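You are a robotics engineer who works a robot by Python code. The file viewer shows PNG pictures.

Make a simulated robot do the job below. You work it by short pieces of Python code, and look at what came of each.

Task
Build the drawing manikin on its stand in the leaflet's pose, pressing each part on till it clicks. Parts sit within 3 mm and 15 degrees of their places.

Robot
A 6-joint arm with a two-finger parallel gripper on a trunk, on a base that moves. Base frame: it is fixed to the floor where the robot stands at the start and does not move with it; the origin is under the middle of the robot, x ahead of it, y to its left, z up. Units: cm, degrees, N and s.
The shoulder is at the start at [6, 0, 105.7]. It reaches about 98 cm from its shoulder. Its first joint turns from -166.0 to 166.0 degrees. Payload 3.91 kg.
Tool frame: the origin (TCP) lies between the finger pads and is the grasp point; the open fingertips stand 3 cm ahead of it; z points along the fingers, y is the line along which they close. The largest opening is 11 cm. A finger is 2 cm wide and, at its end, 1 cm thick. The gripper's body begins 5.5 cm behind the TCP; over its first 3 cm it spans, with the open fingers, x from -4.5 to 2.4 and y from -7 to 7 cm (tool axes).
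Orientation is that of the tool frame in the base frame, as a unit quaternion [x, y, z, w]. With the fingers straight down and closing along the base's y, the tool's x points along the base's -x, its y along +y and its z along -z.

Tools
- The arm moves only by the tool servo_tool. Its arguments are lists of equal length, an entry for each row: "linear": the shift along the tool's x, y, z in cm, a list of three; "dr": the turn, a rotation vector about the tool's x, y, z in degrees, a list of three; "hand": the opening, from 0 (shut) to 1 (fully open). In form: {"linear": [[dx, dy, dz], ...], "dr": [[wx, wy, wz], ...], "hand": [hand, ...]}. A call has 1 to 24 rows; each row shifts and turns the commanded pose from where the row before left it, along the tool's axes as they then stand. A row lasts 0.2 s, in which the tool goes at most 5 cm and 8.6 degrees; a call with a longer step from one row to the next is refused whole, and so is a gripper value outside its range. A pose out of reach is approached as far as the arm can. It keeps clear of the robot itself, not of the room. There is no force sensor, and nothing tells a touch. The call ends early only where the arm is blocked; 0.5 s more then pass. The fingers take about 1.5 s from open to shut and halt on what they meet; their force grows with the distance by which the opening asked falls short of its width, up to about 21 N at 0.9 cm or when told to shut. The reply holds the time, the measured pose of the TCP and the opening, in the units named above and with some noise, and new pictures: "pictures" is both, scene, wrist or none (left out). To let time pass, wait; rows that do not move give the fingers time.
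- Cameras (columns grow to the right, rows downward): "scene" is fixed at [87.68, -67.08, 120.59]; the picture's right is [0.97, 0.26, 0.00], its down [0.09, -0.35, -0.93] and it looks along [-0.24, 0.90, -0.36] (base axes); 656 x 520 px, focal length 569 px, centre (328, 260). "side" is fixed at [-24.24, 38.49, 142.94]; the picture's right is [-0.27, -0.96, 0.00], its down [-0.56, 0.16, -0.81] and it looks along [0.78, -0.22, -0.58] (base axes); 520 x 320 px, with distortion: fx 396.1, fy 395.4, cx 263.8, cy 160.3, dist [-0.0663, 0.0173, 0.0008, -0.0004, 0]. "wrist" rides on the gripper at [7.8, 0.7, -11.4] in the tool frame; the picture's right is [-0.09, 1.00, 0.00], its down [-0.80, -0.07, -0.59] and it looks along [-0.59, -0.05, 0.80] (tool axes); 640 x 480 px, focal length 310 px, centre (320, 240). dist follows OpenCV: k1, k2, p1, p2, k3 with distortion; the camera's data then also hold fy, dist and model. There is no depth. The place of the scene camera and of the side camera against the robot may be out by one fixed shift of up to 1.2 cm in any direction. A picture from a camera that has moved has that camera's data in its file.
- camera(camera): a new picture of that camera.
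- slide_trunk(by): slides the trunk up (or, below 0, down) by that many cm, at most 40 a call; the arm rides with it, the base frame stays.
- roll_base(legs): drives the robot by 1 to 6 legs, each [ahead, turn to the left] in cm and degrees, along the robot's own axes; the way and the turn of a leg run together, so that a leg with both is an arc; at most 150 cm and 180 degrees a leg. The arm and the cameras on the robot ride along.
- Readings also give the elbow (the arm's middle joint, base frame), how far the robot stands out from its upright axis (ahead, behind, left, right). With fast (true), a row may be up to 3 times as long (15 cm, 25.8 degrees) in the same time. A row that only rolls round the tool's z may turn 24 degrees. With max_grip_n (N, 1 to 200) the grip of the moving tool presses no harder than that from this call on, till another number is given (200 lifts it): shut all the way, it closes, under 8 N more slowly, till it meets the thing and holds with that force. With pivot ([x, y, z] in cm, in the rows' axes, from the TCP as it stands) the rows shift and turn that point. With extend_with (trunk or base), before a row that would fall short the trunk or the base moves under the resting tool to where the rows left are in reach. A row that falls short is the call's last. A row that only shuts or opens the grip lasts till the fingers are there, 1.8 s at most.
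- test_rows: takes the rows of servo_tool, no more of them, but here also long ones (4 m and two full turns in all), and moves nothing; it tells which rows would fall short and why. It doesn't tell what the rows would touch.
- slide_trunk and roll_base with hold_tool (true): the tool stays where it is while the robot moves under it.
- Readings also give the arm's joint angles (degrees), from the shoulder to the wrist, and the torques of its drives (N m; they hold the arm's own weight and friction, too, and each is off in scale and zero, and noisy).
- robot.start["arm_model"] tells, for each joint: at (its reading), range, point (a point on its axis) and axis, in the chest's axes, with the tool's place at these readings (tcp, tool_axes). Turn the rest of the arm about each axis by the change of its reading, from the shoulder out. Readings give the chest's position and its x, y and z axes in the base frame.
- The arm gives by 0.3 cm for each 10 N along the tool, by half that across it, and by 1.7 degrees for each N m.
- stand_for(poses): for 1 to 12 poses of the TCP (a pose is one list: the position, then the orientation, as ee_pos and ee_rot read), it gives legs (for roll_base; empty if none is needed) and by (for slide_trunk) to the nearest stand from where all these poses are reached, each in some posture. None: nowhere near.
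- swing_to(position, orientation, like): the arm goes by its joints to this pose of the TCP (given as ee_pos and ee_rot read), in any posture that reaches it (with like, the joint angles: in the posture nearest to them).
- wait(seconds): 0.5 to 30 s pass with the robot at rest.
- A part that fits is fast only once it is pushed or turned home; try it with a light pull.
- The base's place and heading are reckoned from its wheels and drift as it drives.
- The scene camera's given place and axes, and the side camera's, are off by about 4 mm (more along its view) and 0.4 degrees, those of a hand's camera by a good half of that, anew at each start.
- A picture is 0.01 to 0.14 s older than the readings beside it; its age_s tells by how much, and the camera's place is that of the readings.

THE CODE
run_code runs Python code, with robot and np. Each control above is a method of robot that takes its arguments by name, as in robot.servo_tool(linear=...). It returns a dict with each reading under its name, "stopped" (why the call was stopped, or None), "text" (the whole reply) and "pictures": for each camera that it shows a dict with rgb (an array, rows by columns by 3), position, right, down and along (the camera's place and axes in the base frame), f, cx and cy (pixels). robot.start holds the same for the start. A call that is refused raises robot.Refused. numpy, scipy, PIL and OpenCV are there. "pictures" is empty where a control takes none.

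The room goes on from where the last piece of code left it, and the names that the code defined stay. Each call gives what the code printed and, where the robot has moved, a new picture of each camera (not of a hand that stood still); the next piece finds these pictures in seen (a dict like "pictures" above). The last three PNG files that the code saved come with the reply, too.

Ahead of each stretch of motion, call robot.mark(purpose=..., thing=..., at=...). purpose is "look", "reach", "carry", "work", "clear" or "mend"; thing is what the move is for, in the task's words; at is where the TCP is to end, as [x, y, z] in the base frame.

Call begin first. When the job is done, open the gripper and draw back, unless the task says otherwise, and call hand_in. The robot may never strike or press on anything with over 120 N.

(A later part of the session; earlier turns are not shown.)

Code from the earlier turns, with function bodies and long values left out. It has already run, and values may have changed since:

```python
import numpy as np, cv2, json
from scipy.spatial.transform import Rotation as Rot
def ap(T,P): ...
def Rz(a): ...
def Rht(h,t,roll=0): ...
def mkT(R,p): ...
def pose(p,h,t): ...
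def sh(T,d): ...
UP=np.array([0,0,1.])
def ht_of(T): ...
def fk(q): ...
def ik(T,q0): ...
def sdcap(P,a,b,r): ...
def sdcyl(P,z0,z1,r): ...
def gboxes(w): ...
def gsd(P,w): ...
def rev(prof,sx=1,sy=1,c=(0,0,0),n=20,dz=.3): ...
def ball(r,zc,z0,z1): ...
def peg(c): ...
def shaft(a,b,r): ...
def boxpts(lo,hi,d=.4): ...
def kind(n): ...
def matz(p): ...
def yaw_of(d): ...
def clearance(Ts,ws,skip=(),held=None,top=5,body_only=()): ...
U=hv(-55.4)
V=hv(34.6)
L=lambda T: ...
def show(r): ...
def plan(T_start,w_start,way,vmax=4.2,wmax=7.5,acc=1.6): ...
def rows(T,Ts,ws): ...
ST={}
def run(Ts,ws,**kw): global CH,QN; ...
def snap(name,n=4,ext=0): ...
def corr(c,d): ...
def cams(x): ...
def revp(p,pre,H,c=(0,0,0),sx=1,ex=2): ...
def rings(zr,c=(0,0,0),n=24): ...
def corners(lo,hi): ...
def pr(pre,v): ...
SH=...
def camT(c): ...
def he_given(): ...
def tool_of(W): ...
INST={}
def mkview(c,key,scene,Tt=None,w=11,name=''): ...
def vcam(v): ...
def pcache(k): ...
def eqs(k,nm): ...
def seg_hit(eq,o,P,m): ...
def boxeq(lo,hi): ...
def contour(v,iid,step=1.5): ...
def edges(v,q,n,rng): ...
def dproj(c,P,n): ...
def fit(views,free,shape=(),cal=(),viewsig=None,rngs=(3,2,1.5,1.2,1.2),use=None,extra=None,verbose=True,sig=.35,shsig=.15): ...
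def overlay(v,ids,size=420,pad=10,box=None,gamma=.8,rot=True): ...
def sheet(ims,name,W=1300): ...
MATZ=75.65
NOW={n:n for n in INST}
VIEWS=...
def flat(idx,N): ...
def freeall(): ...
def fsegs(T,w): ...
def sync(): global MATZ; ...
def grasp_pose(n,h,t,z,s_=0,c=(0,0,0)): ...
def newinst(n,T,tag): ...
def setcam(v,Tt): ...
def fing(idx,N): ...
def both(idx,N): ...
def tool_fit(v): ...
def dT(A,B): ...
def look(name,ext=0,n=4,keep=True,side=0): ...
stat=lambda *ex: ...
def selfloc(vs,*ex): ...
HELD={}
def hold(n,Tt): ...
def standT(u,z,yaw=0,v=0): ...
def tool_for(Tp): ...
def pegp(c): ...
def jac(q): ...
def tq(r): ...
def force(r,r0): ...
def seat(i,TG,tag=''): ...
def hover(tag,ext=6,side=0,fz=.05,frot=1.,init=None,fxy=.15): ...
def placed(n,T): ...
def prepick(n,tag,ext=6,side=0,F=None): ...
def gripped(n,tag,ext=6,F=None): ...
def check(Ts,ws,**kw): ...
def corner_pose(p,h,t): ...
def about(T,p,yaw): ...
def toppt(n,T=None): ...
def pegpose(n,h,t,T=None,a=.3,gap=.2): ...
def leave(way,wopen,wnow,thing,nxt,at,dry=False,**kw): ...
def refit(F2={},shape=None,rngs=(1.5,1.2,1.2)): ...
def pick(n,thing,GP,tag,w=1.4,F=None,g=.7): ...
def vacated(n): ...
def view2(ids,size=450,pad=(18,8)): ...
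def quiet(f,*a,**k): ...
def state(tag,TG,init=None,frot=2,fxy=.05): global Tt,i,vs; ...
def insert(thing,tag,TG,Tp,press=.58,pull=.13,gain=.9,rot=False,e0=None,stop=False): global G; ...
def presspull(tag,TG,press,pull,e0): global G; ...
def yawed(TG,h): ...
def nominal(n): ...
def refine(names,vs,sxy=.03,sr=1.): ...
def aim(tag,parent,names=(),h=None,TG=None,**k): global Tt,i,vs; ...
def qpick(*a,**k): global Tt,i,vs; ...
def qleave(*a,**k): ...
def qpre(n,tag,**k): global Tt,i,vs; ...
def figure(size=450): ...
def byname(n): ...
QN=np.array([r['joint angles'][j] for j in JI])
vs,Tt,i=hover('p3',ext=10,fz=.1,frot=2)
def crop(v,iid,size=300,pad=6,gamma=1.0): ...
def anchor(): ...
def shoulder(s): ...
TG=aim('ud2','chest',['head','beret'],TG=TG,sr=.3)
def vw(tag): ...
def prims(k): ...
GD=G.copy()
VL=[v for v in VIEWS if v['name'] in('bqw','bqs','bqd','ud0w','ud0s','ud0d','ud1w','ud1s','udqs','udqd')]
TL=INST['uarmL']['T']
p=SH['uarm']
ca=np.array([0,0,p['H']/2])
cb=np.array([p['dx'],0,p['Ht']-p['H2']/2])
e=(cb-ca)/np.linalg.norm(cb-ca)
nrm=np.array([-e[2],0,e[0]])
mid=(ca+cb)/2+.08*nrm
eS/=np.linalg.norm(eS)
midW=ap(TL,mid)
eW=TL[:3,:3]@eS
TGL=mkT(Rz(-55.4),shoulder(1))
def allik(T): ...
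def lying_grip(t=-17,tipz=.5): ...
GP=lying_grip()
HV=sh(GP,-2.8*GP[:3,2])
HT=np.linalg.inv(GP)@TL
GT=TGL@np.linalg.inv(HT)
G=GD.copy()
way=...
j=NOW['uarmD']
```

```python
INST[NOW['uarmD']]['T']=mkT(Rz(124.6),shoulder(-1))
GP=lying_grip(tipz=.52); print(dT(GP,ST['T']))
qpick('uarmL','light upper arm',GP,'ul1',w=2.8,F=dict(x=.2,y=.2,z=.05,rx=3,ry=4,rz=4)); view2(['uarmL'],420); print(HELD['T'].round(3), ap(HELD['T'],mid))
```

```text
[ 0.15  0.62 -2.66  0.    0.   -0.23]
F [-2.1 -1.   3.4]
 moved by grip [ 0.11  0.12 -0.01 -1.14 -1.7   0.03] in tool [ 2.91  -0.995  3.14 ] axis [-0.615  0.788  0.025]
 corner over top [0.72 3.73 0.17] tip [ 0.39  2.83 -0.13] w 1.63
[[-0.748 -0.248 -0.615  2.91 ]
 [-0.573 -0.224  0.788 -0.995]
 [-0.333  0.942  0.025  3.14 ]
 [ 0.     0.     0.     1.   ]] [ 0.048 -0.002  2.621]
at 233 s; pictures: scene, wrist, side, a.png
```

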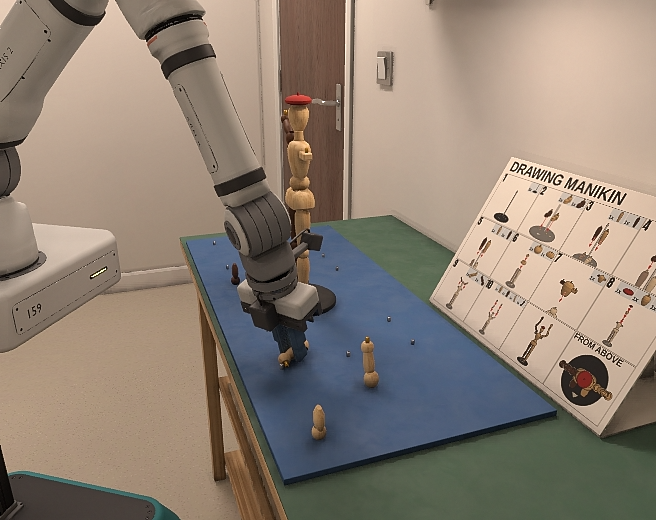

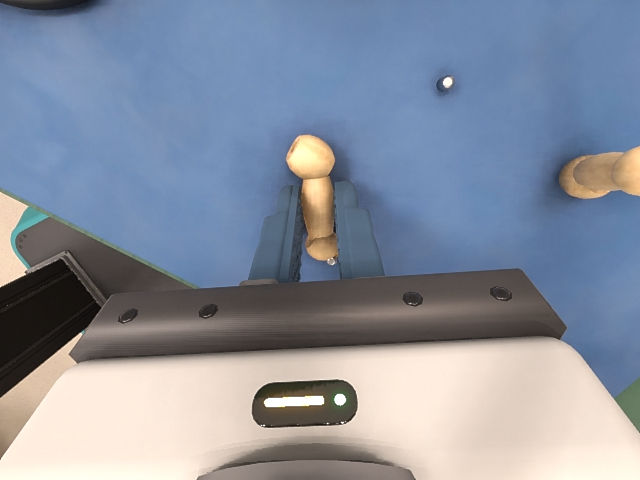

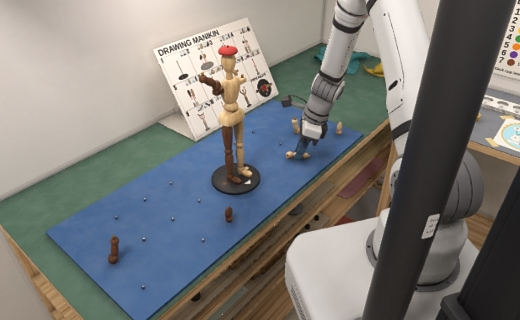

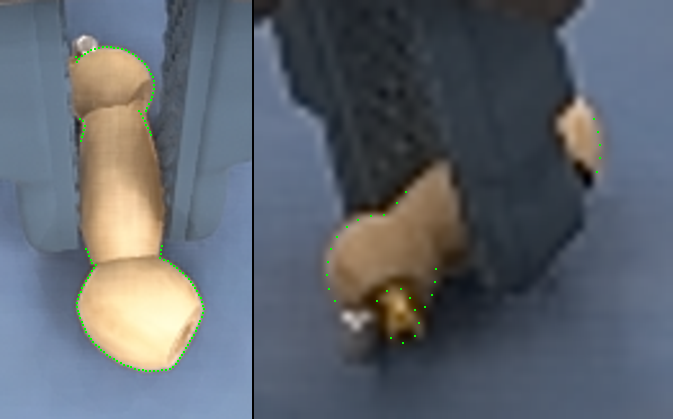

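```python
TG=mkT(Rz(-55.4),shoulder(1)); GT=tool_for(TG); HV=sh(GT,1.7*UP); A=ST['T']
P1=sh(A,5*UP); P2=sh(GT,3.2*UP-4*GT[:3,2]+1.5*U)
q1=ik(P1,QN)[0]; q2=ik(P2,np.array([1,25,137,122,85,-114.]))[0]; print(q1.round(),q2.round())
mids=[]
for s in(.25,.5,.75):
    T=fk(q1+(q2-q1)*s)[0]; print(T[:3,3].round(1),T[:3,2].round(2)); mids.append(T)
way=[dict(T=P1,v=2,r=2)]+[dict(T=T,r=5) for T in mids]+[dict(T=P2,r=2.5),dict(T=sh(GT,2.8*UP),r=1,v=2),dict(T=HV,v=1.)]
Ts,ws=plan(A,0,way); check(Ts,[1.7]*len(Ts),held=('uarmL',HELD['T']),top=7)
ix=list(range(1,len(Ts),2))+[len(Ts)-1]
print(robot.test_rows(**rows(A,[Ts[k] for k in ix],[0]*len(ix)))['text'])
```

```text
[  3.  34. 117.  37.  28.  75.] [   8.   15.  141.  117.   80. -107.]
[59.4  8.1 88.2] [ 0.06  0.54 -0.84]
[58.  12.2 94.3] [ 0.16  0.78 -0.61]
[ 58.5  13.9 101.8] [ 0.36  0.88 -0.31]
28 rows; ik err 0.00 qend [  -0.   19.  139.  124.   78. -110.] max dq [ 3.  2.  1.  5.  3. 11.] J6 range 24.0 79.0
 clear(38): pin4 0.27 held@0; chest 0.95 held@37; mat 1.09 tip+@0; head 1.85 held@36; neck 2.40 held@37; beret 2.78 tip+@36; pelvis 3.51 held@23
 arm clear (15.0, 'fore2', 1)
every row is in reach
at 233 s; pictures: scene, wrist, side
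```

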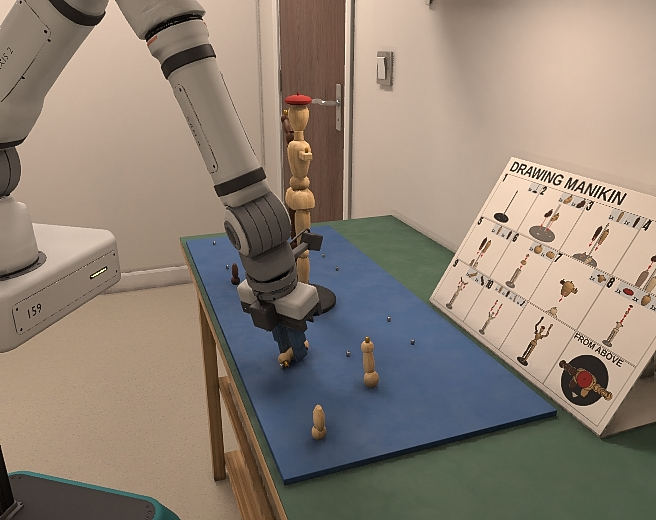

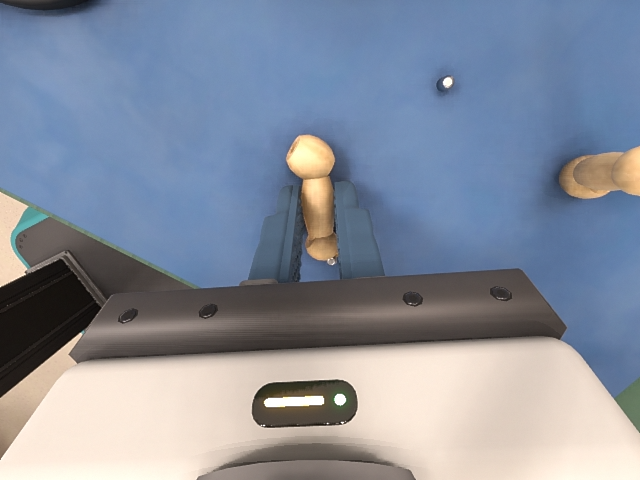

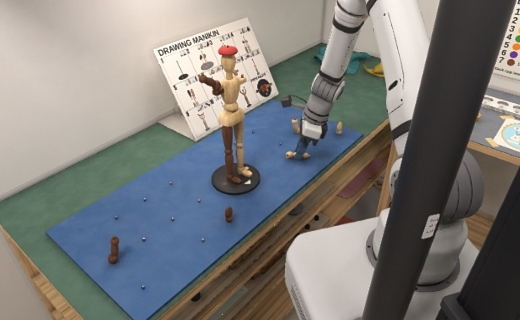

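```python
robot.mark(purpose='carry',thing='light upper arm',at=[float(x) for x in GT[:3,3]])
r=quiet(run,Ts,ws,pictures='none'); R0=r; print(r['stopped'],r['joint angles'])
anchor()
TG=aim('ul2','chest',['head','beret','uarmD'],TG=TG,sr=.3); view2(['uarmL','chest'],520)
```

```text
None [-0.1, 18.5, 0.0, 138.6, 124.2, 78.0, -109.0]
  chest base [ 0.    0.18 22.06] top [ 0.02  0.19 28.09]
  head base [-0.01  0.21 29.72] top [-0.01  0.21 33.94]
  beret base [ 0.    0.17 33.96] top [ 0.    0.17 35.36]
  uarmD base [-4.19  0.23 26.78] top [-7.78  0.23 31.42]
ul2 tool-cmd [ 0.04  0.06 -0.05 -0.    0.14  0.03] slip [ 0.08  0.07  0.02  0.25 -0.28 -0.68] w 1.63
 part-seat [ 0.11  0.14  1.67  0.25 -0.13 -0.64] via grip [ 0.02  0.07  1.65 -0.    0.14  0.03]
at 240 s; pictures: scene, wrist, side, a.png
```

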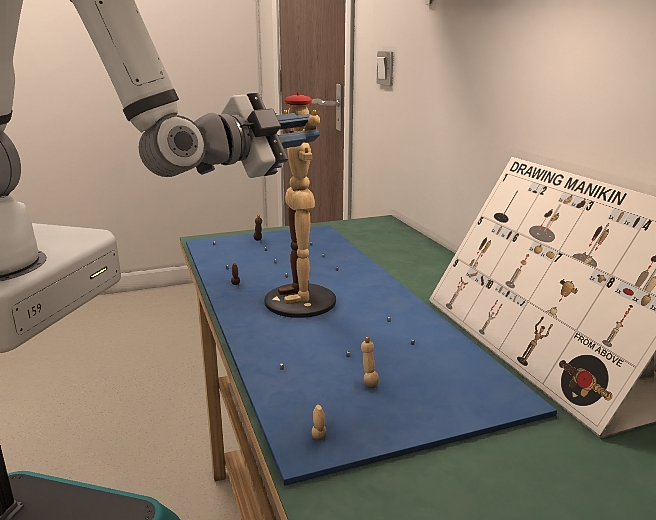

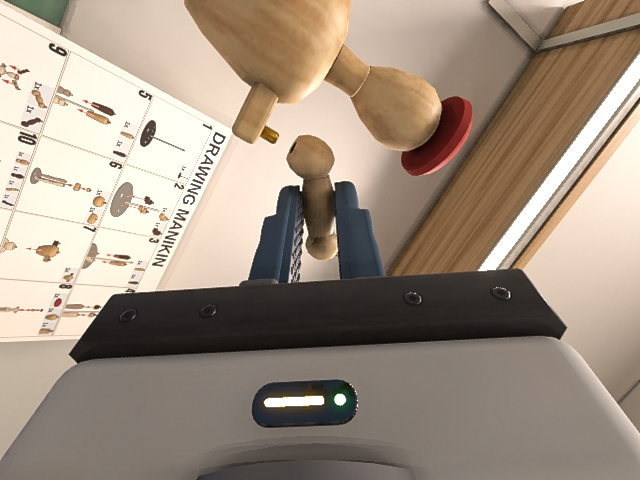

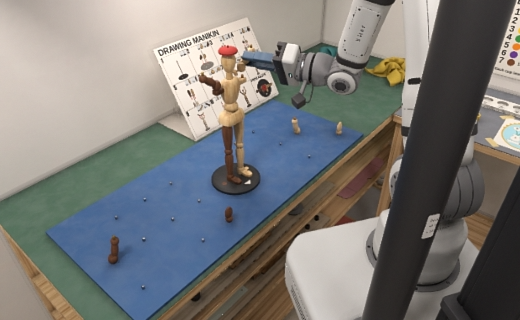

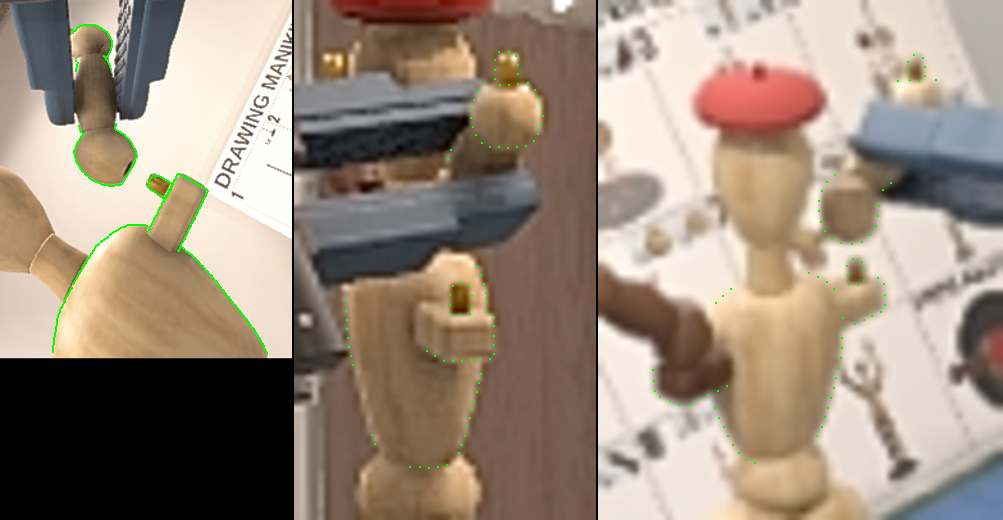

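```python
for _ in range(2): fit(vs,{i:dict(x=.15,y=.15,z=.1,rx=3,ry=3,rz=4)},rngs=(1.5,1.2,1.2),verbose=2)
print('part-seat',dT(INST[i]['T'],TG)); D=np.linalg.inv(TG)@INST[i]['T']; print(D[:3,3].round(2),Rot.from_matrix(D[:3,:3]).as_rotvec(degrees=True).round(1))
HELD['T']=np.linalg.inv(Tt)@INST[i]['T']
sheet([overlay(vs[0],[i,NOW['chest']],size=600,box=(225,80,345,190)),overlay(vs[1],[i,NOW['chest']],size=600,box=(290,105,325,165)),overlay(vs[2],[i,NOW['chest']],size=600,box=(230,42,255,88))],'a.png',W=1500)
```

```text
uarmL@ul2 [ 61.552  20.357 105.598] yaw -56.3 lean [-0.5 -0.6] sd [0.03 0.03 0.01 0.48 0.76 1.13] ul2w:132/0.16 ul2s:34/0.29 ul2d:26/0.25
uarmL@ul2 [ 61.558  20.361 105.599] yaw -56.3 lean [-0.6 -0.7] sd [0.03 0.03 0.01 0.47 0.76 1.13] ul2w:133/0.16 ul2s:34/0.29 ul2d:26/0.26
part-seat [ 0.16  0.18  1.68  0.66 -0.6  -0.95]
[-0.06  0.24  1.68] [ 0.9  0.2 -0.9]
at 240 s; pictures: a.png
```

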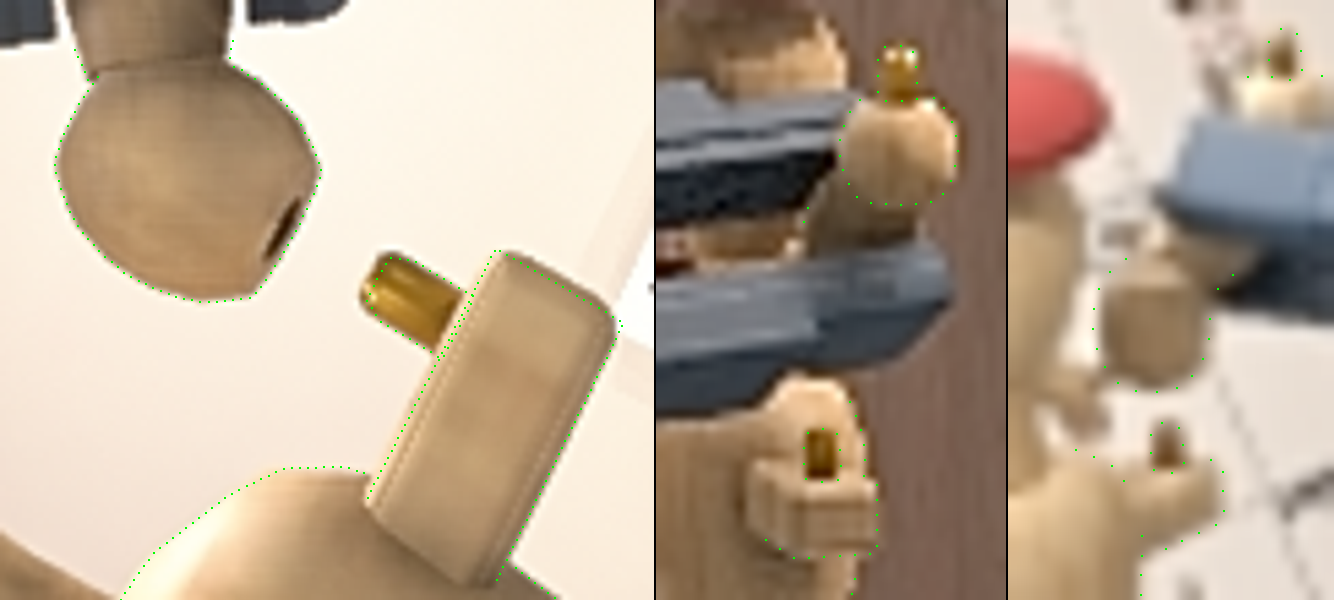

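```python
ok=insert('light upper arm','ul',TG,INST[i]['T'],press=.42,pull=.12,gain=.88,rot=(.6,.6,.8)); print(ok)
sheet([overlay(vs[0],[i,NOW['chest']],size=600,box=(235,90,355,200)),overlay(vs[1],[i,NOW['chest']],size=600,box=(290,105,325,165)),overlay(vs[2],[i,NOW['chest']],size=600,box=(230,42,255,88))],'a.png',W=1500)
```

```text
on peg: F [-0.9  0.7 -1. ] dz -0.01
ulp F [ -1.9   2.9 -11.6] give 0.32 part in seat [0.01 0.   0.01] [ 1.8  0.5 -1.6] slip [ 0.07  0.08  0.03  0.85  0.17 -1.4 ] w 1.63
ulq F [-2.   2.2  1.3] give -0.11 part in seat [0.   0.02 0.03] [ 2.   0.2 -1.6] slip [ 0.09  0.08  0.03  1.34 -0.84 -1.41] w 1.63
rose 0.02
True
at 243 s; pictures: scene, wrist, side, a.png
```

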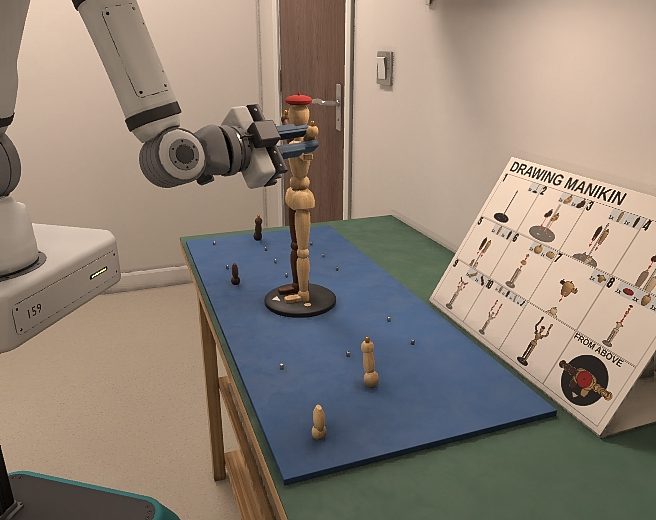

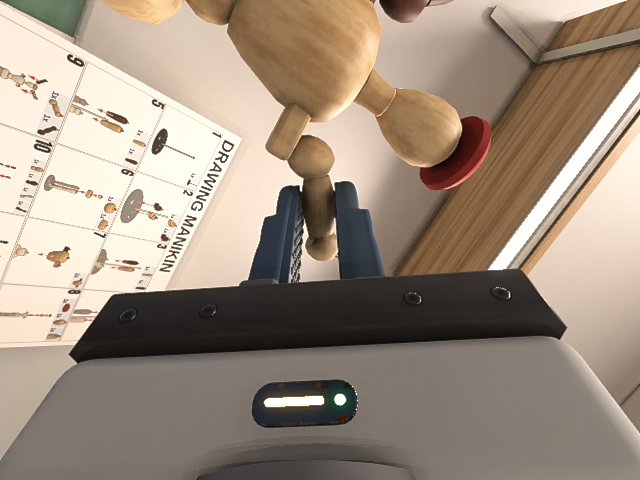

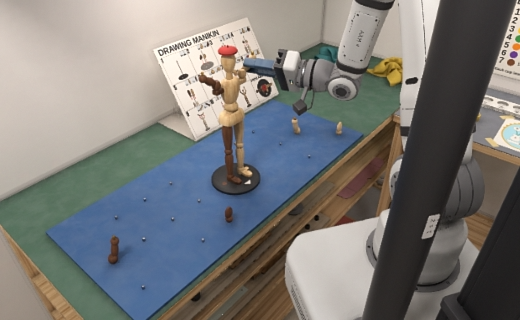

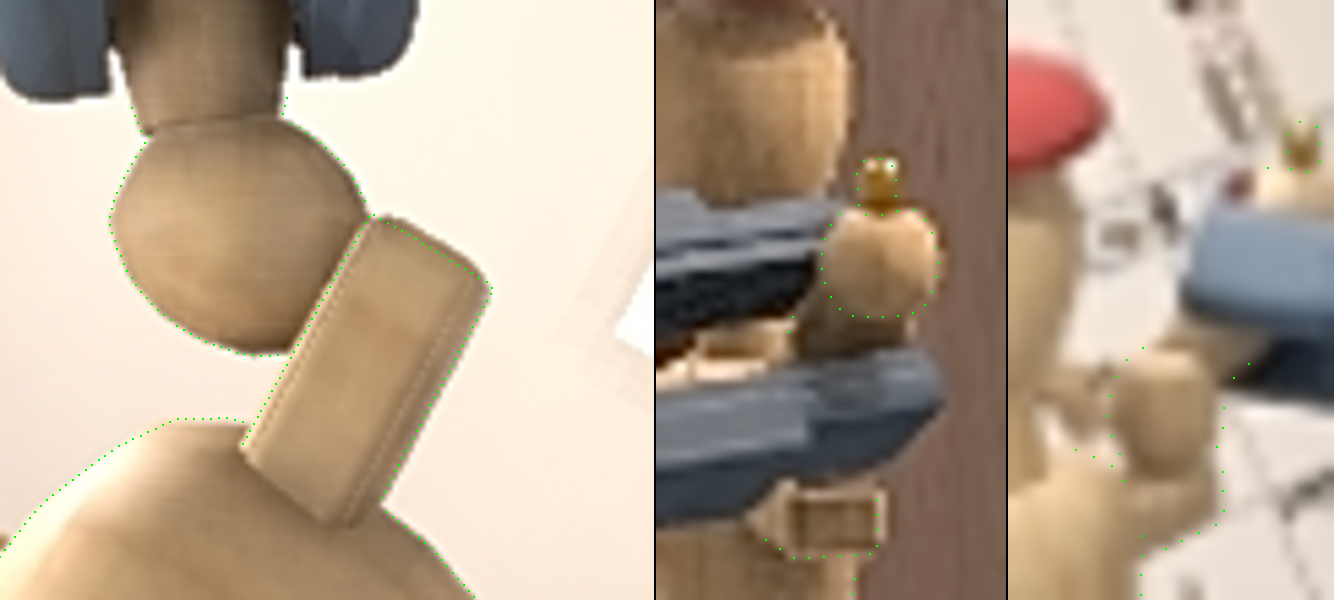

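```python
Ti=np.linalg.inv(INST['stand']['T']); keep=INST[i]['T'].copy()
vs2=quiet(look,'ulr',16,side=10); quiet(selfloc,vs2,'uarmL')
for sel in(vs2,vs2[:1],vs2[1:2],vs2[2:]):
    INST[i]['T']=mkT(Rz(-55.4),TG[:3,3]); fit(sel,{i:dict(x=.02,y=.02,z=.03,rz=6)},rngs=(3,2,1.5,1.2),verbose=2); print('   elbow',ap(Ti,toppt('uarmL')).round(2))
for nm in('chest','head','uarmD'):
    j=NOW[nm]; k0=INST[j]['T'].copy(); fit(vs2[1:2],{j:dict(x=.2,z=.2)},rngs=(2,1.5,1.2),verbose=0); print(nm,dT(INST[j]['T'],k0)); INST[j]['T']=k0
INST[i]['T']=keep; print('elbow 6dof',ap(Ti,toppt('uarmL')).round(2), 'shoulder',ap(Ti,TG[:3,3]).round(2))
INST[i]['T']=mkT(Rz(-55.4),TG[:3,3])
sheet([overlay(vs2[0],[i,NOW['chest']],size=600,box=(255,110,355,270)),overlay(vs2[1],[i,NOW['chest']],size=600,box=(290,105,325,165)),overlay(vs2[2],[i,NOW['chest']],size=600,box=(230,42,255,88))],'a.png',W=1500); INST[i]['T']=keep
```

```text
uarmL@ulq [ 61.398  20.172 103.942] yaw -58.9 lean [0. 0.] sd [0.01 0.01 0.01 0.42] ulrw:111/0.23 ulrs:33/0.23 ulrd:23/0.26
   elbow [ 7.8  -0.08 31.42]
uarmL@ulq [ 61.395  20.172 103.933] yaw -59.9 lean [0. 0.] sd [0.02 0.01 0.01 0.55] ulrw:111/0.23
   elbow [ 7.79 -0.14 31.41]
uarmL@ulq [ 61.397  20.179 103.922] yaw -58.4 lean [0. 0.] sd [0.02 0.02 0.02 0.54] ulrs:35/0.18
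   elbow [ 7.8  -0.04 31.4 ]
uarmL@ulq [ 61.399  20.177 103.932] yaw -57.8 lean [0. 0.] sd [0.02 0.02 0.03 1.53] ulrd:21/0.22
   elbow [ 7.8  -0.   31.41]
chest [-0.01  0.   -0.01  0.    0.    0.  ]
head [ 0.02  0.   -0.04  0.    0.    0.  ]
uarmD [ 0.06  0.   -0.    0.    0.    0.  ]
elbow 6dof [ 7.82 -0.09 31.41] shoulder [ 4.21  0.15 26.76]
at 243 s; pictures: a.png
```

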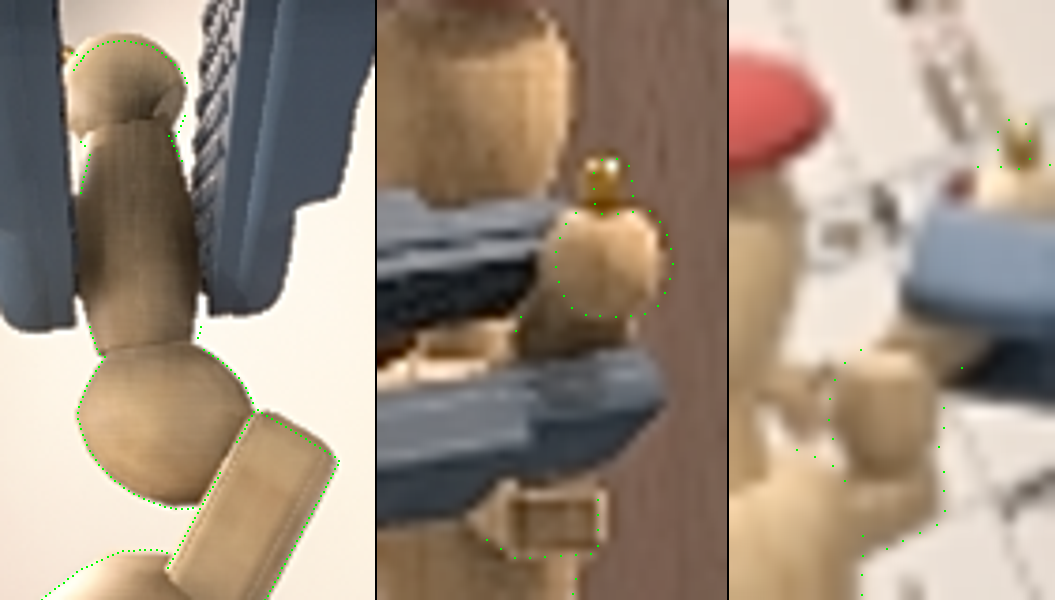

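```python
G2=about(G,TG[:3,3],4.0)
robot.mark(purpose='work',thing='light upper arm',at=[float(x) for x in G2[:3,3]])
quiet(run,[about(sh(G,-.05*UP),TG[:3,3],2.),sh(G2,-.05*UP)],[0,0],pictures='none'); print(force(ST['r'],R0))
vs2=quiet(look,'uls',16,side=10); quiet(selfloc,vs2,'uarmL')
for sel in(vs2[:1],vs2[1:2],vs2):
    INST[i]['T']=mkT(Rz(-56.4),TG[:3,3]); fit(sel,{i:dict(x=.02,y=.02,z=.1,rz=6)},rngs=(3,2,1.5,1.2),verbose=2); print('   elbow',ap(Ti,toppt('uarmL')).round(2))
sheet([overlay(vs2[0],[i,NOW['chest']],size=600,box=(255,110,355,270)),overlay(vs2[1],[i,NOW['chest']],size=600,box=(290,105,325,165)),overlay(vs2[2],[i,NOW['chest']],size=600,box=(230,42,255,88))],'a.png',W=1500)
```

```text
[-0.9  1.7 -3. ]
uarmL@ulq [ 61.402  20.168 103.917] yaw -58.7 lean [0. 0.] sd [0.01 0.01 0.01 0.6 ] ulsw:109/0.23
   elbow [ 7.81 -0.06 31.4 ]
uarmL@ulq [ 61.397  20.179 103.914] yaw -57.9 lean [0. 0.] sd [0.02 0.02 0.03 0.54] ulss:32/0.18
   elbow [ 7.8  -0.01 31.39]
uarmL@ulq [ 61.404  20.168 103.923] yaw -58.1 lean [0. 0.] sd [0.01 0.01 0.01 0.42] ulsw:109/0.22 ulss:33/0.15 ulsd:22/0.25
   elbow [ 7.81 -0.02 31.4 ]
at 243 s; pictures: scene, wrist, side, a.png
```

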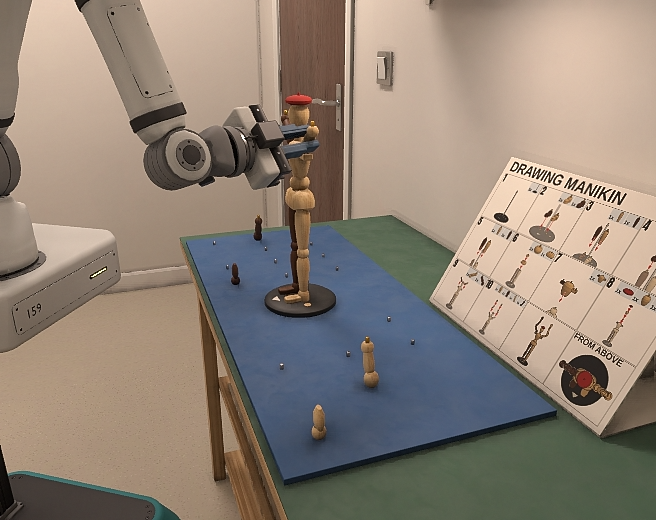

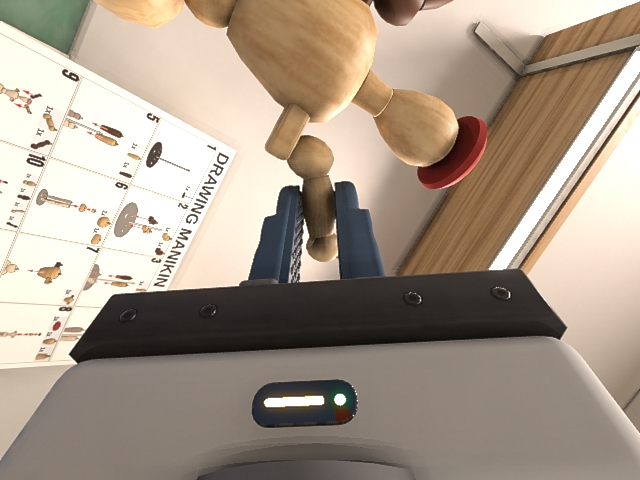

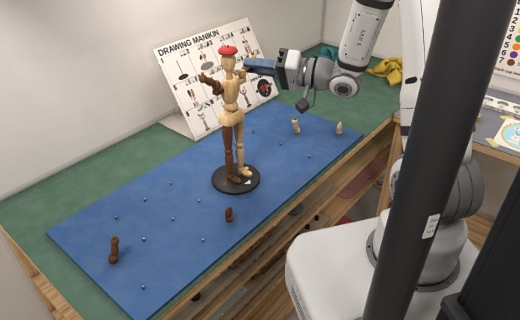

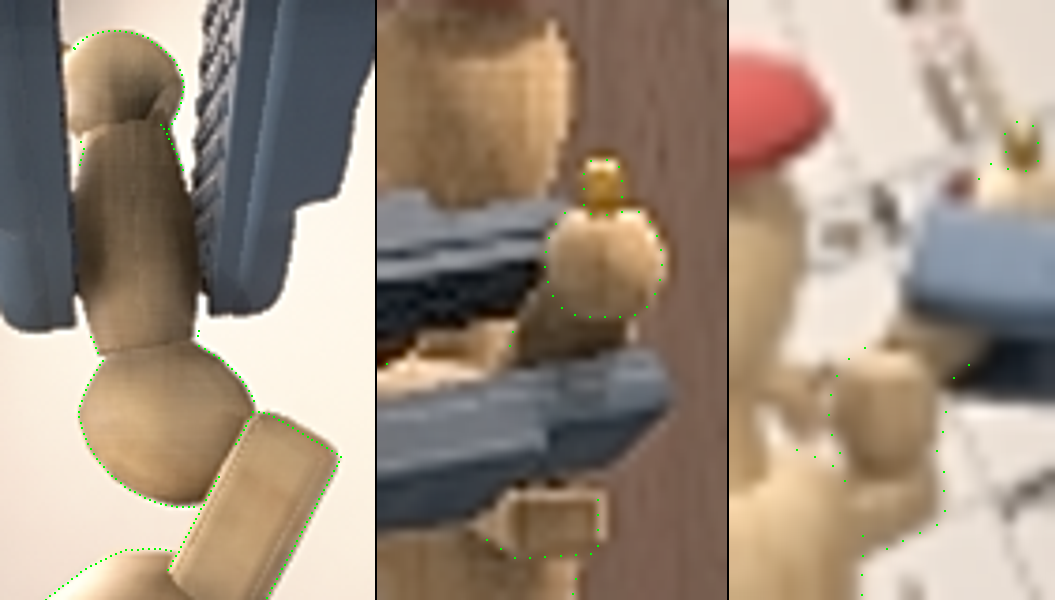

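```python
G=ST['T'].copy(); placed('uarmL',mkT(Rz(-58.5),TG[:3,3]))
names=('ul0w','ul1w','ul0s','ul1s','ulss','ulsd','ulrs','ulrd','ud0w','ud0s','bqw','bqs','bqd','b2w','hqw','b0w','b0s','b0d')
VV=[v for v in VIEWS if v['name'] in names]
F={n:dict(x=.2,y=.2,z=.03,rx=2,ry=2,rz=3) for n in('farmL','farmD')}; F.update({n:dict(x=.2,y=.2,z=.02,rx=.5,ry=.5,rz=5) for n in('handL','handD')})
for _ in range(2): fit(VV,F,shape=['farm','hand'],rngs=(2,1.5,1.2,1.2),verbose=2 if _ else 0,shsig=.08)
print({k:round(float(x),2) for k,x in SH['farm'].items()}); print({k:round(float(x),2) for k,x in SH['hand'].items()}); sync()
sheet([overlay(vw('ul0')[0],['farmL'],size=300,pad=10),overlay(vw('uls')[1],['farmL'],size=450,pad=6),overlay(vw('uls')[2],['farmD'],size=450,pad=6),overlay(vw('uls')[1],['handL'],size=450,pad=6)],'b.png',W=1700)
```

```text
farmL [76.486 -0.085 75.769] yaw 124.0 lean [-1.2  1.2] sd [0.01 0.01 0.02 0.48 0.44 1.06] hqw:66/0.11 b0s:79/0.09 b0d:27/0.25 b2w:70/0.14 bqw:69/0.10 bqs:79/0.09 bqd:27/0.26 ud0w:51/0.10 ud0s:79/0.10 ul0w:71/0.50 ul0s:79/0.08 ul1w:163/0.17 ul1s:79/0.09 ulrs:79/0.10 ulrd:14/0.19 ulss:79/0.10 ulsd:15/0.19
farmD [38.396 54.966 75.764] yaw -56.7 lean [ 1.4 -1.3] sd [0.01 0.02 0.02 0.6  0.6  1.93] hqw:60/0.18 b0w:24/0.08 b0s:36/0.14 b0d:9/0.15 b2w:59/0.21 bqw:62/0.15 bqs:36/0.14 bqd:45/0.16 ud0s:38/0.15 ulrs:38/0.16 ulrd:44/0.17 ulss:38/0.16 ulsd:44/0.17
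handL [ 72.414 -12.641  75.775] yaw 127.9 lean [0.  0.3] sd [0.01 0.03 0.02 0.45 0.34 2.02] b0s:56/0.06 b0d:13/0.14 bqs:56/0.06 bqd:17/0.09 ud0s:56/0.06 ul0s:56/0.08 ul1s:56/0.08 ulrs:56/0.07 ulrd:19/0.10 ulss:56/0.07 ulsd:19/0.10
handD [43.987 28.439 75.751] yaw 124.4 lean [0. 0.] sd [0.02 0.02 0.02 0.44 0.4  2.53] hqw:28/0.17 b0s:33/0.14 b0d:24/0.09 b2w:22/0.11 bqw:24/0.16 bqs:33/0.09 bqd:24/0.10 ud0s:33/0.09 ulrs:33/0.10 ulrd:24/0.08 ulss:33/0.09 ulsd:24/0.08
{'H': 2.01, 'r0': 0.63, 'r1': 0.8, 'r2': 0.95, 'r3': 1.05, 'r4': 0.97, 'r5': 0.85, 'r6': 0.64, 'dx': 1.48, 'Ht': 5.99, 'H2': 1.57, 'q0': 0.51, 'q1': 0.67, 'q2': 0.81, 'q3': 0.9, 'q4': 0.82, 'q5': 0.73, 'q6': 0.58, 's0': 0.58, 's1': 0.81, 's2': 0.58, 'o0': -0.29, 'o1': -0.07}
{'H': 1.47, 'r0': 0.55, 'r1': 0.66, 'r2': 0.82, 'r3': 0.87, 'r4': 0.85, 'r5': 0.71, 'r6': 0.46, 'z0': 1.42, 'Ht': 4.26, 'sx': 1.82, 'dx': 0.02, 'q0': 0.41, 'q1': 0.47, 'q2': 0.61, 'q3': 0.61, 'q4': 0.54, 'q5': 0.25, 'q6': 0.27}
at 243 s; pictures: b.png
```

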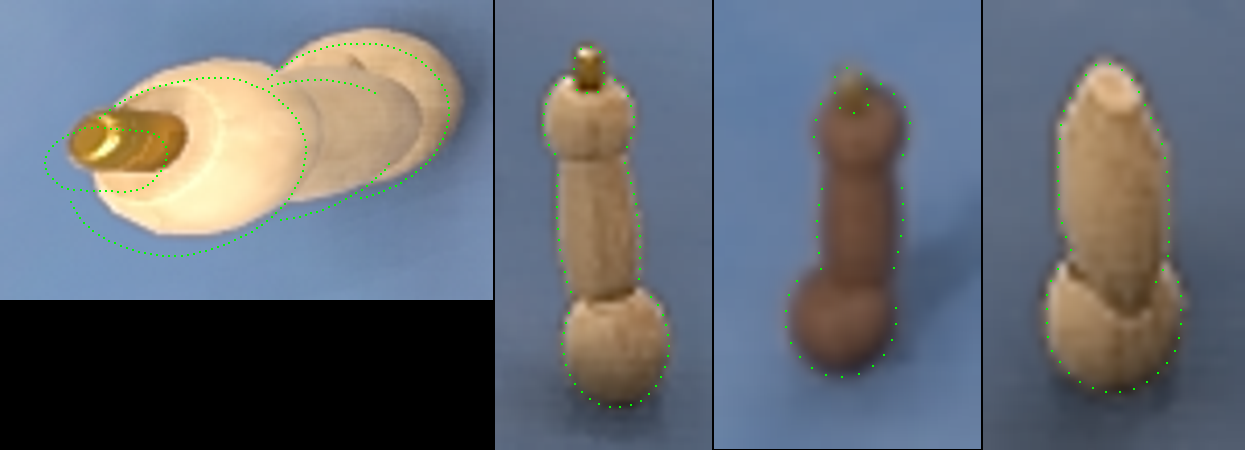

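```python
VV=[v for v in VV if v['name']!='ul0w']
for _ in range(2): fit(VV,F,shape=['farm'],rngs=(1.5,1.2,1.2),verbose=1 if _ else 0,shsig=.08)
print({k:round(float(x),2) for k,x in SH['farm'].items()}); sync()
GU=G.copy()
GP=grasp_pose('farmL',124.6,0,.38); HV=sh(GP,2.8*UP)
P1=sh(G,-4.5*G[:3,2]); P2=sh(GP,10*UP)
q1=ik(P1,QN)[0]; q2=ik(P2,np.array([0,35,100,0,45,-125.]))[0]; print(q1.round(),q2.round())
mids=[fk(q1+(q2-q1)*s)[0] for s in(.25,.5,.75)]
for T in mids: print(T[:3,3].round(1),T[:3,2].round(2))
way=[dict(T=P1,w=3.0,v=2.5,r=1.5)]+[dict(T=T,w=3.3,r=5) for T in mids]+[dict(T=P2,w=3.6,r=2.5),dict(T=HV,w=3.6,v=2)]
leave(way,3.0,1.7,'light upper arm','light forearm',GP,dry=True,top=7)
```

```text
farmL [76.492 -0.097 75.772] yaw 124.3 lean [-1.6  2. ] sd [0.01 0.01 0.02 0.52 0.45 1.09] 
farmD [38.391 54.976 75.765] yaw -57.2 lean [ 1.9 -1.9] sd [0.01 0.02 0.02 0.61 0.61 1.92] 
handL [ 72.417 -12.651  75.781] yaw 127.9 lean [-0.   0.4] sd [0.01 0.03 0.02 0.4  0.28 1.35] 
handD [43.987 28.44  75.746] yaw 124.2 lean [0. 0.] sd [0.01 0.02 0.01 0.42 0.38 2.36] 
{'H': 2.03, 'r0': 0.63, 'r1': 0.8, 'r2': 0.95, 'r3': 1.05, 'r4': 0.97, 'r5': 0.84, 'r6': 0.64, 'dx': 1.41, 'Ht': 6.01, 'H2': 1.55, 'q0': 0.49, 'q1': 0.68, 'q2': 0.81, 'q3': 0.9, 'q4': 0.83, 'q5': 0.72, 'q6': 0.59, 's0': 0.59, 's1': 0.81, 's2': 0.6, 'o0': -0.4, 'o1': 0.01}
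[   8.   21.  140.  112.   83. -110.] [  -0.   44.   85.   -0.   51. -125.]
[ 58.9  14.9 101. ] [ 0.13  0.95 -0.27]
[60.9 12.3 94.8] [-0.14  0.78 -0.61]
[66.7  6.3 90.1] [-0.19  0.41 -0.89]
29 rows; ik err 0.00 qend [  -0.   50.   86.   -0.   44. -125.] max dq [3. 2. 3. 6. 2. 1.] J6 range 44.0 82.0
 clear(45): uarmL -0.14 tip+@1; farmL 1.00 tip+@44; chest 1.28 tip-@1; head 2.43 tip+@2; mat 3.19 tip+@44; neck 3.22 tip+@2; beret 3.99 tip+@2
 arm clear (10.7, 'fore2', 28)
at 243 s; pictures: none, as the robot has not moved
```

```python
qleave(way,3.0,1.7,'light upper arm','light forearm',GP,top=7)
qpre('farmL','fl0')
Ti=np.linalg.inv(INST['stand']['T'])
j=NOW['uarmL']; fit(vs[1:],{j:dict(x=.02,y=.02,z=.1,rz=4)},rngs=(2,1.5,1.2)); print('elbow',ap(Ti,toppt('uarmL')).round(2))
sheet([overlay(vs[0],['farmL'],size=420,pad=15),overlay(vs[1],['farmL'],size=420,pad=6),crop(vs[1],j,420,10),crop(vs[2],j,420,8)],'a.png',W=1700)
```

```text
29 rows; ik err 0.00 qend [  -0.   50.   86.   -0.   44. -125.] max dq [3. 2. 3. 6. 2. 1.] J6 range 44.0 82.0
 clear(45): uarmL -0.14 tip+@1; farmL 1.00 tip+@44; chest 1.28 tip-@1; head 2.43 tip+@2; mat 3.19 tip+@44; neck 3.22 tip+@2; beret 3.99 tip+@2
 arm clear (10.7, 'fore2', 28)
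 tool fit-cmd [ 0.19  0.23  0.09 -0.19 -0.24 -0.02]
farmL [76.494 -0.101 75.772] yaw 124.2 lean [-1.6  2. ] sd [0.01 0.01 0.28] fl0w:188/0.16 fl0s:51/0.11 fl0d:21/0.29
 moved [ 0.   -0.    0.    0.   -0.   -0.09]
uarmL@on [ 61.398  20.178 103.958] yaw -58.4 lean [0. 0.] sd [0.02 0.02 0.05 0.69] fl0s:8/0.13 fl0d:39/0.19
elbow [ 7.8  -0.04 31.44]
at 250 s; pictures: scene, wrist, side, a.png
```

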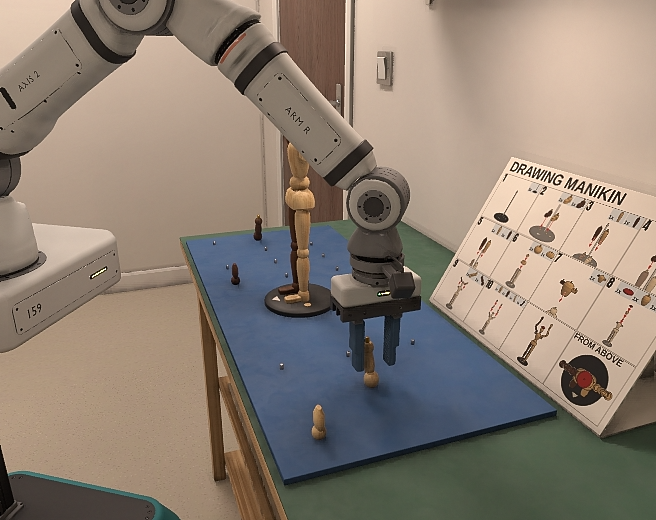

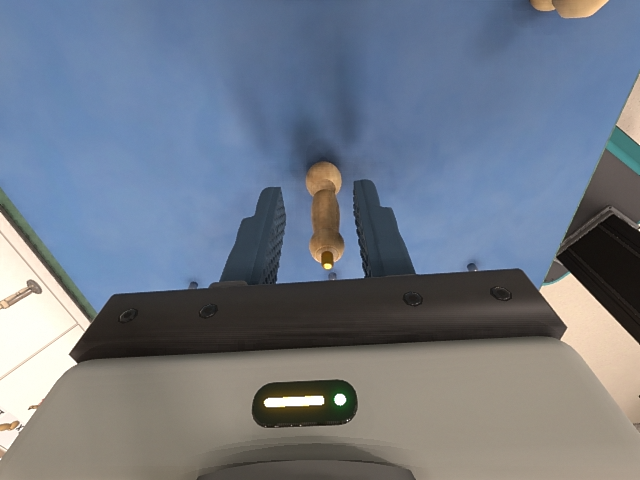

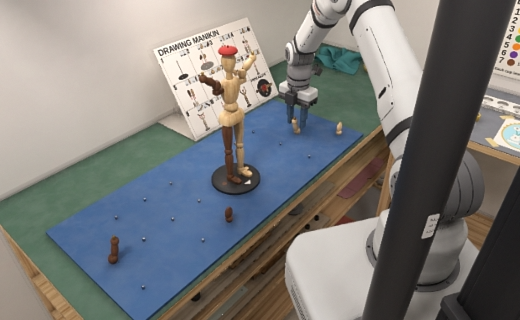

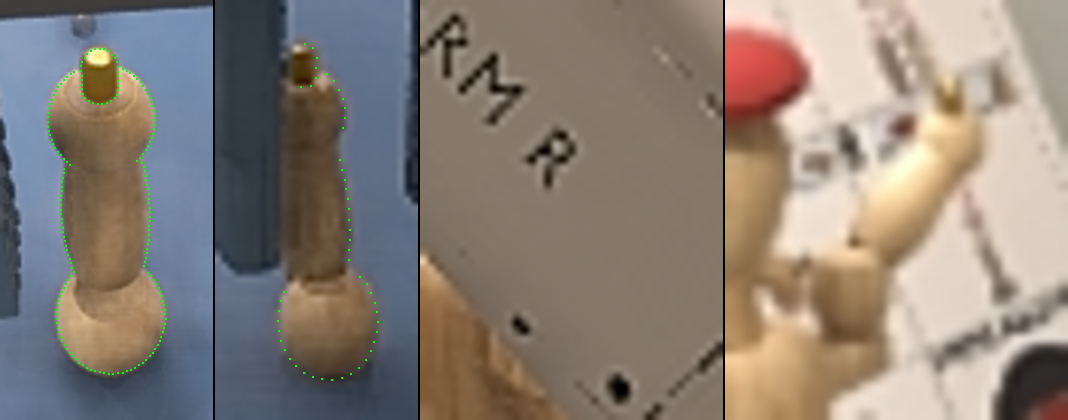

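```python
GP=grasp_pose('farmL',124.5,0,.36,s_=.1)
qpick('farmL','light forearm',GP,'fl1',w=3.0); view2(['farmL'],420); print(HELD['T'].round(3))
vacated('farmL')
TG=mkT(Rz(121.5),toppt('uarmL')); GT=tool_for(TG); print(ht_of(GT),GT[:3,3])
A=ST['T']; HV=sh(GT,1.7*UP)
way=[dict(T=sh(A,2*UP),v=1.2,r=.7),dict(T=mkT(GT[:3,:3],A[:3,3]+20*UP-3*U),r=8),dict(T=sh(GT,4.5*UP+5*U),r=3),dict(T=sh(GT,3.8*UP),r=1.5,v=2.5),dict(T=HV,v=1.2)]
Ts,ws=plan(A,0,way); check(Ts,[2.]*len(Ts),held=('farmL',HELD['T'],'pin_farmL'),top=7)
```

```text
F [ 1.5 -0.2  0.1]
 moved by grip [-0.02 -0.13 -0.    0.42 -0.22 -0.67] in tool [0.125 0.007 3.365] axis [-0.039  0.01  -0.999]
 corner over top [ 1.47 -2.06 -5.58] tip [ 0.9  -1.24 -5.58] w 1.98
[[-0.999 -0.017 -0.039  0.125]
 [-0.017  1.     0.01   0.007]
 [ 0.039  0.011 -0.999  3.365]
 [ 0.     0.     0.     1.   ]]
[122.49    2.246   0.595] [ 63.315  17.136 111.968]
17 rows; ik err 0.00 qend [ -19.   17.   89.    2.   75. -104.] max dq [2. 4. 2. 0. 4. 2.] J6 range 42.0 80.0
 clear(39): pin_farmL 0.60 tip-@0; uarmL 0.98 held@38; mat 1.13 tip+@0; beret 4.57 tip+@37; head 5.12 tip+@38; pin_waist 6.18 tip-@0; chest 6.50 tip-@38
 arm clear (10.5, 'fore2', 0)
at 252 s; pictures: scene, wrist, side, a.png
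```

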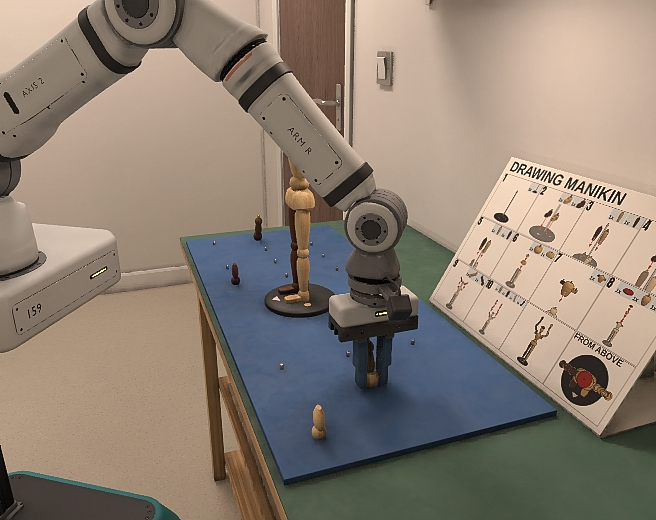

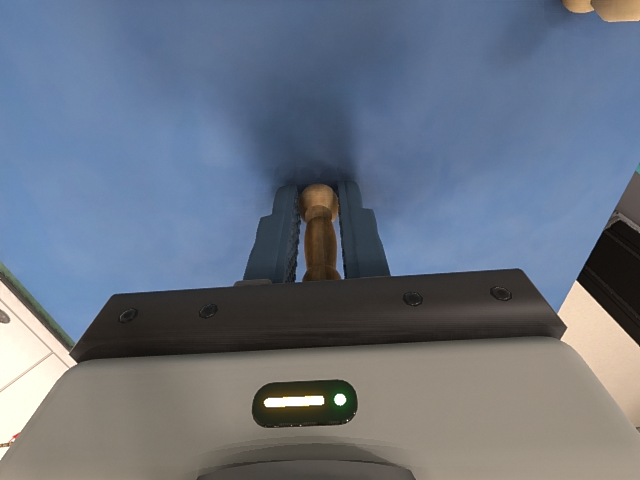

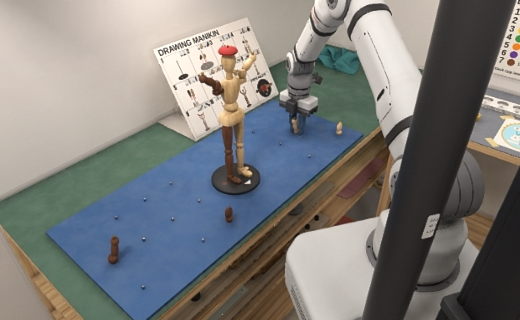

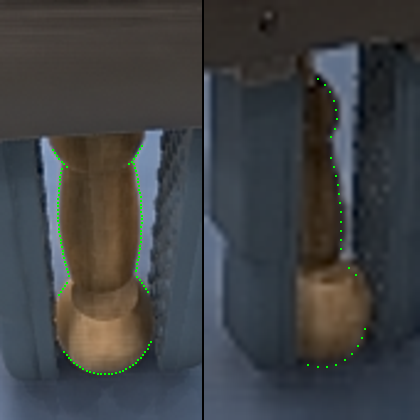

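```python
robot.mark(purpose='carry',thing='light forearm',at=[float(x) for x in GT[:3,3]])
r=quiet(run,Ts,ws,pictures='none'); R0=r; print(r['stopped'])
TG=aim('fl2','uarmL',['chest','head'],TG=TG,sr=.5); view2(['farmL','uarmL'],560)
```

```text
None
  uarmL base [ 4.2   0.13 26.78] top [ 7.77 -0.1  31.44]
  chest base [ 0.01  0.18 22.06] top [ 0.02  0.18 28.09]
  head base [-0.01  0.19 29.71] top [-0.02  0.19 33.93]
fl2 tool-cmd [ 0.07  0.24  0.1  -0.06  0.12 -0.09] slip [-0.01  0.03 -0.03  0.33  0.3   0.34] w 1.98
 part-seat [0.12 0.28 1.77 0.26 0.42 0.25] via grip [ 0.13  0.25  1.8  -0.06  0.12 -0.09]
at 256 s; pictures: scene, wrist, side, a.png
```

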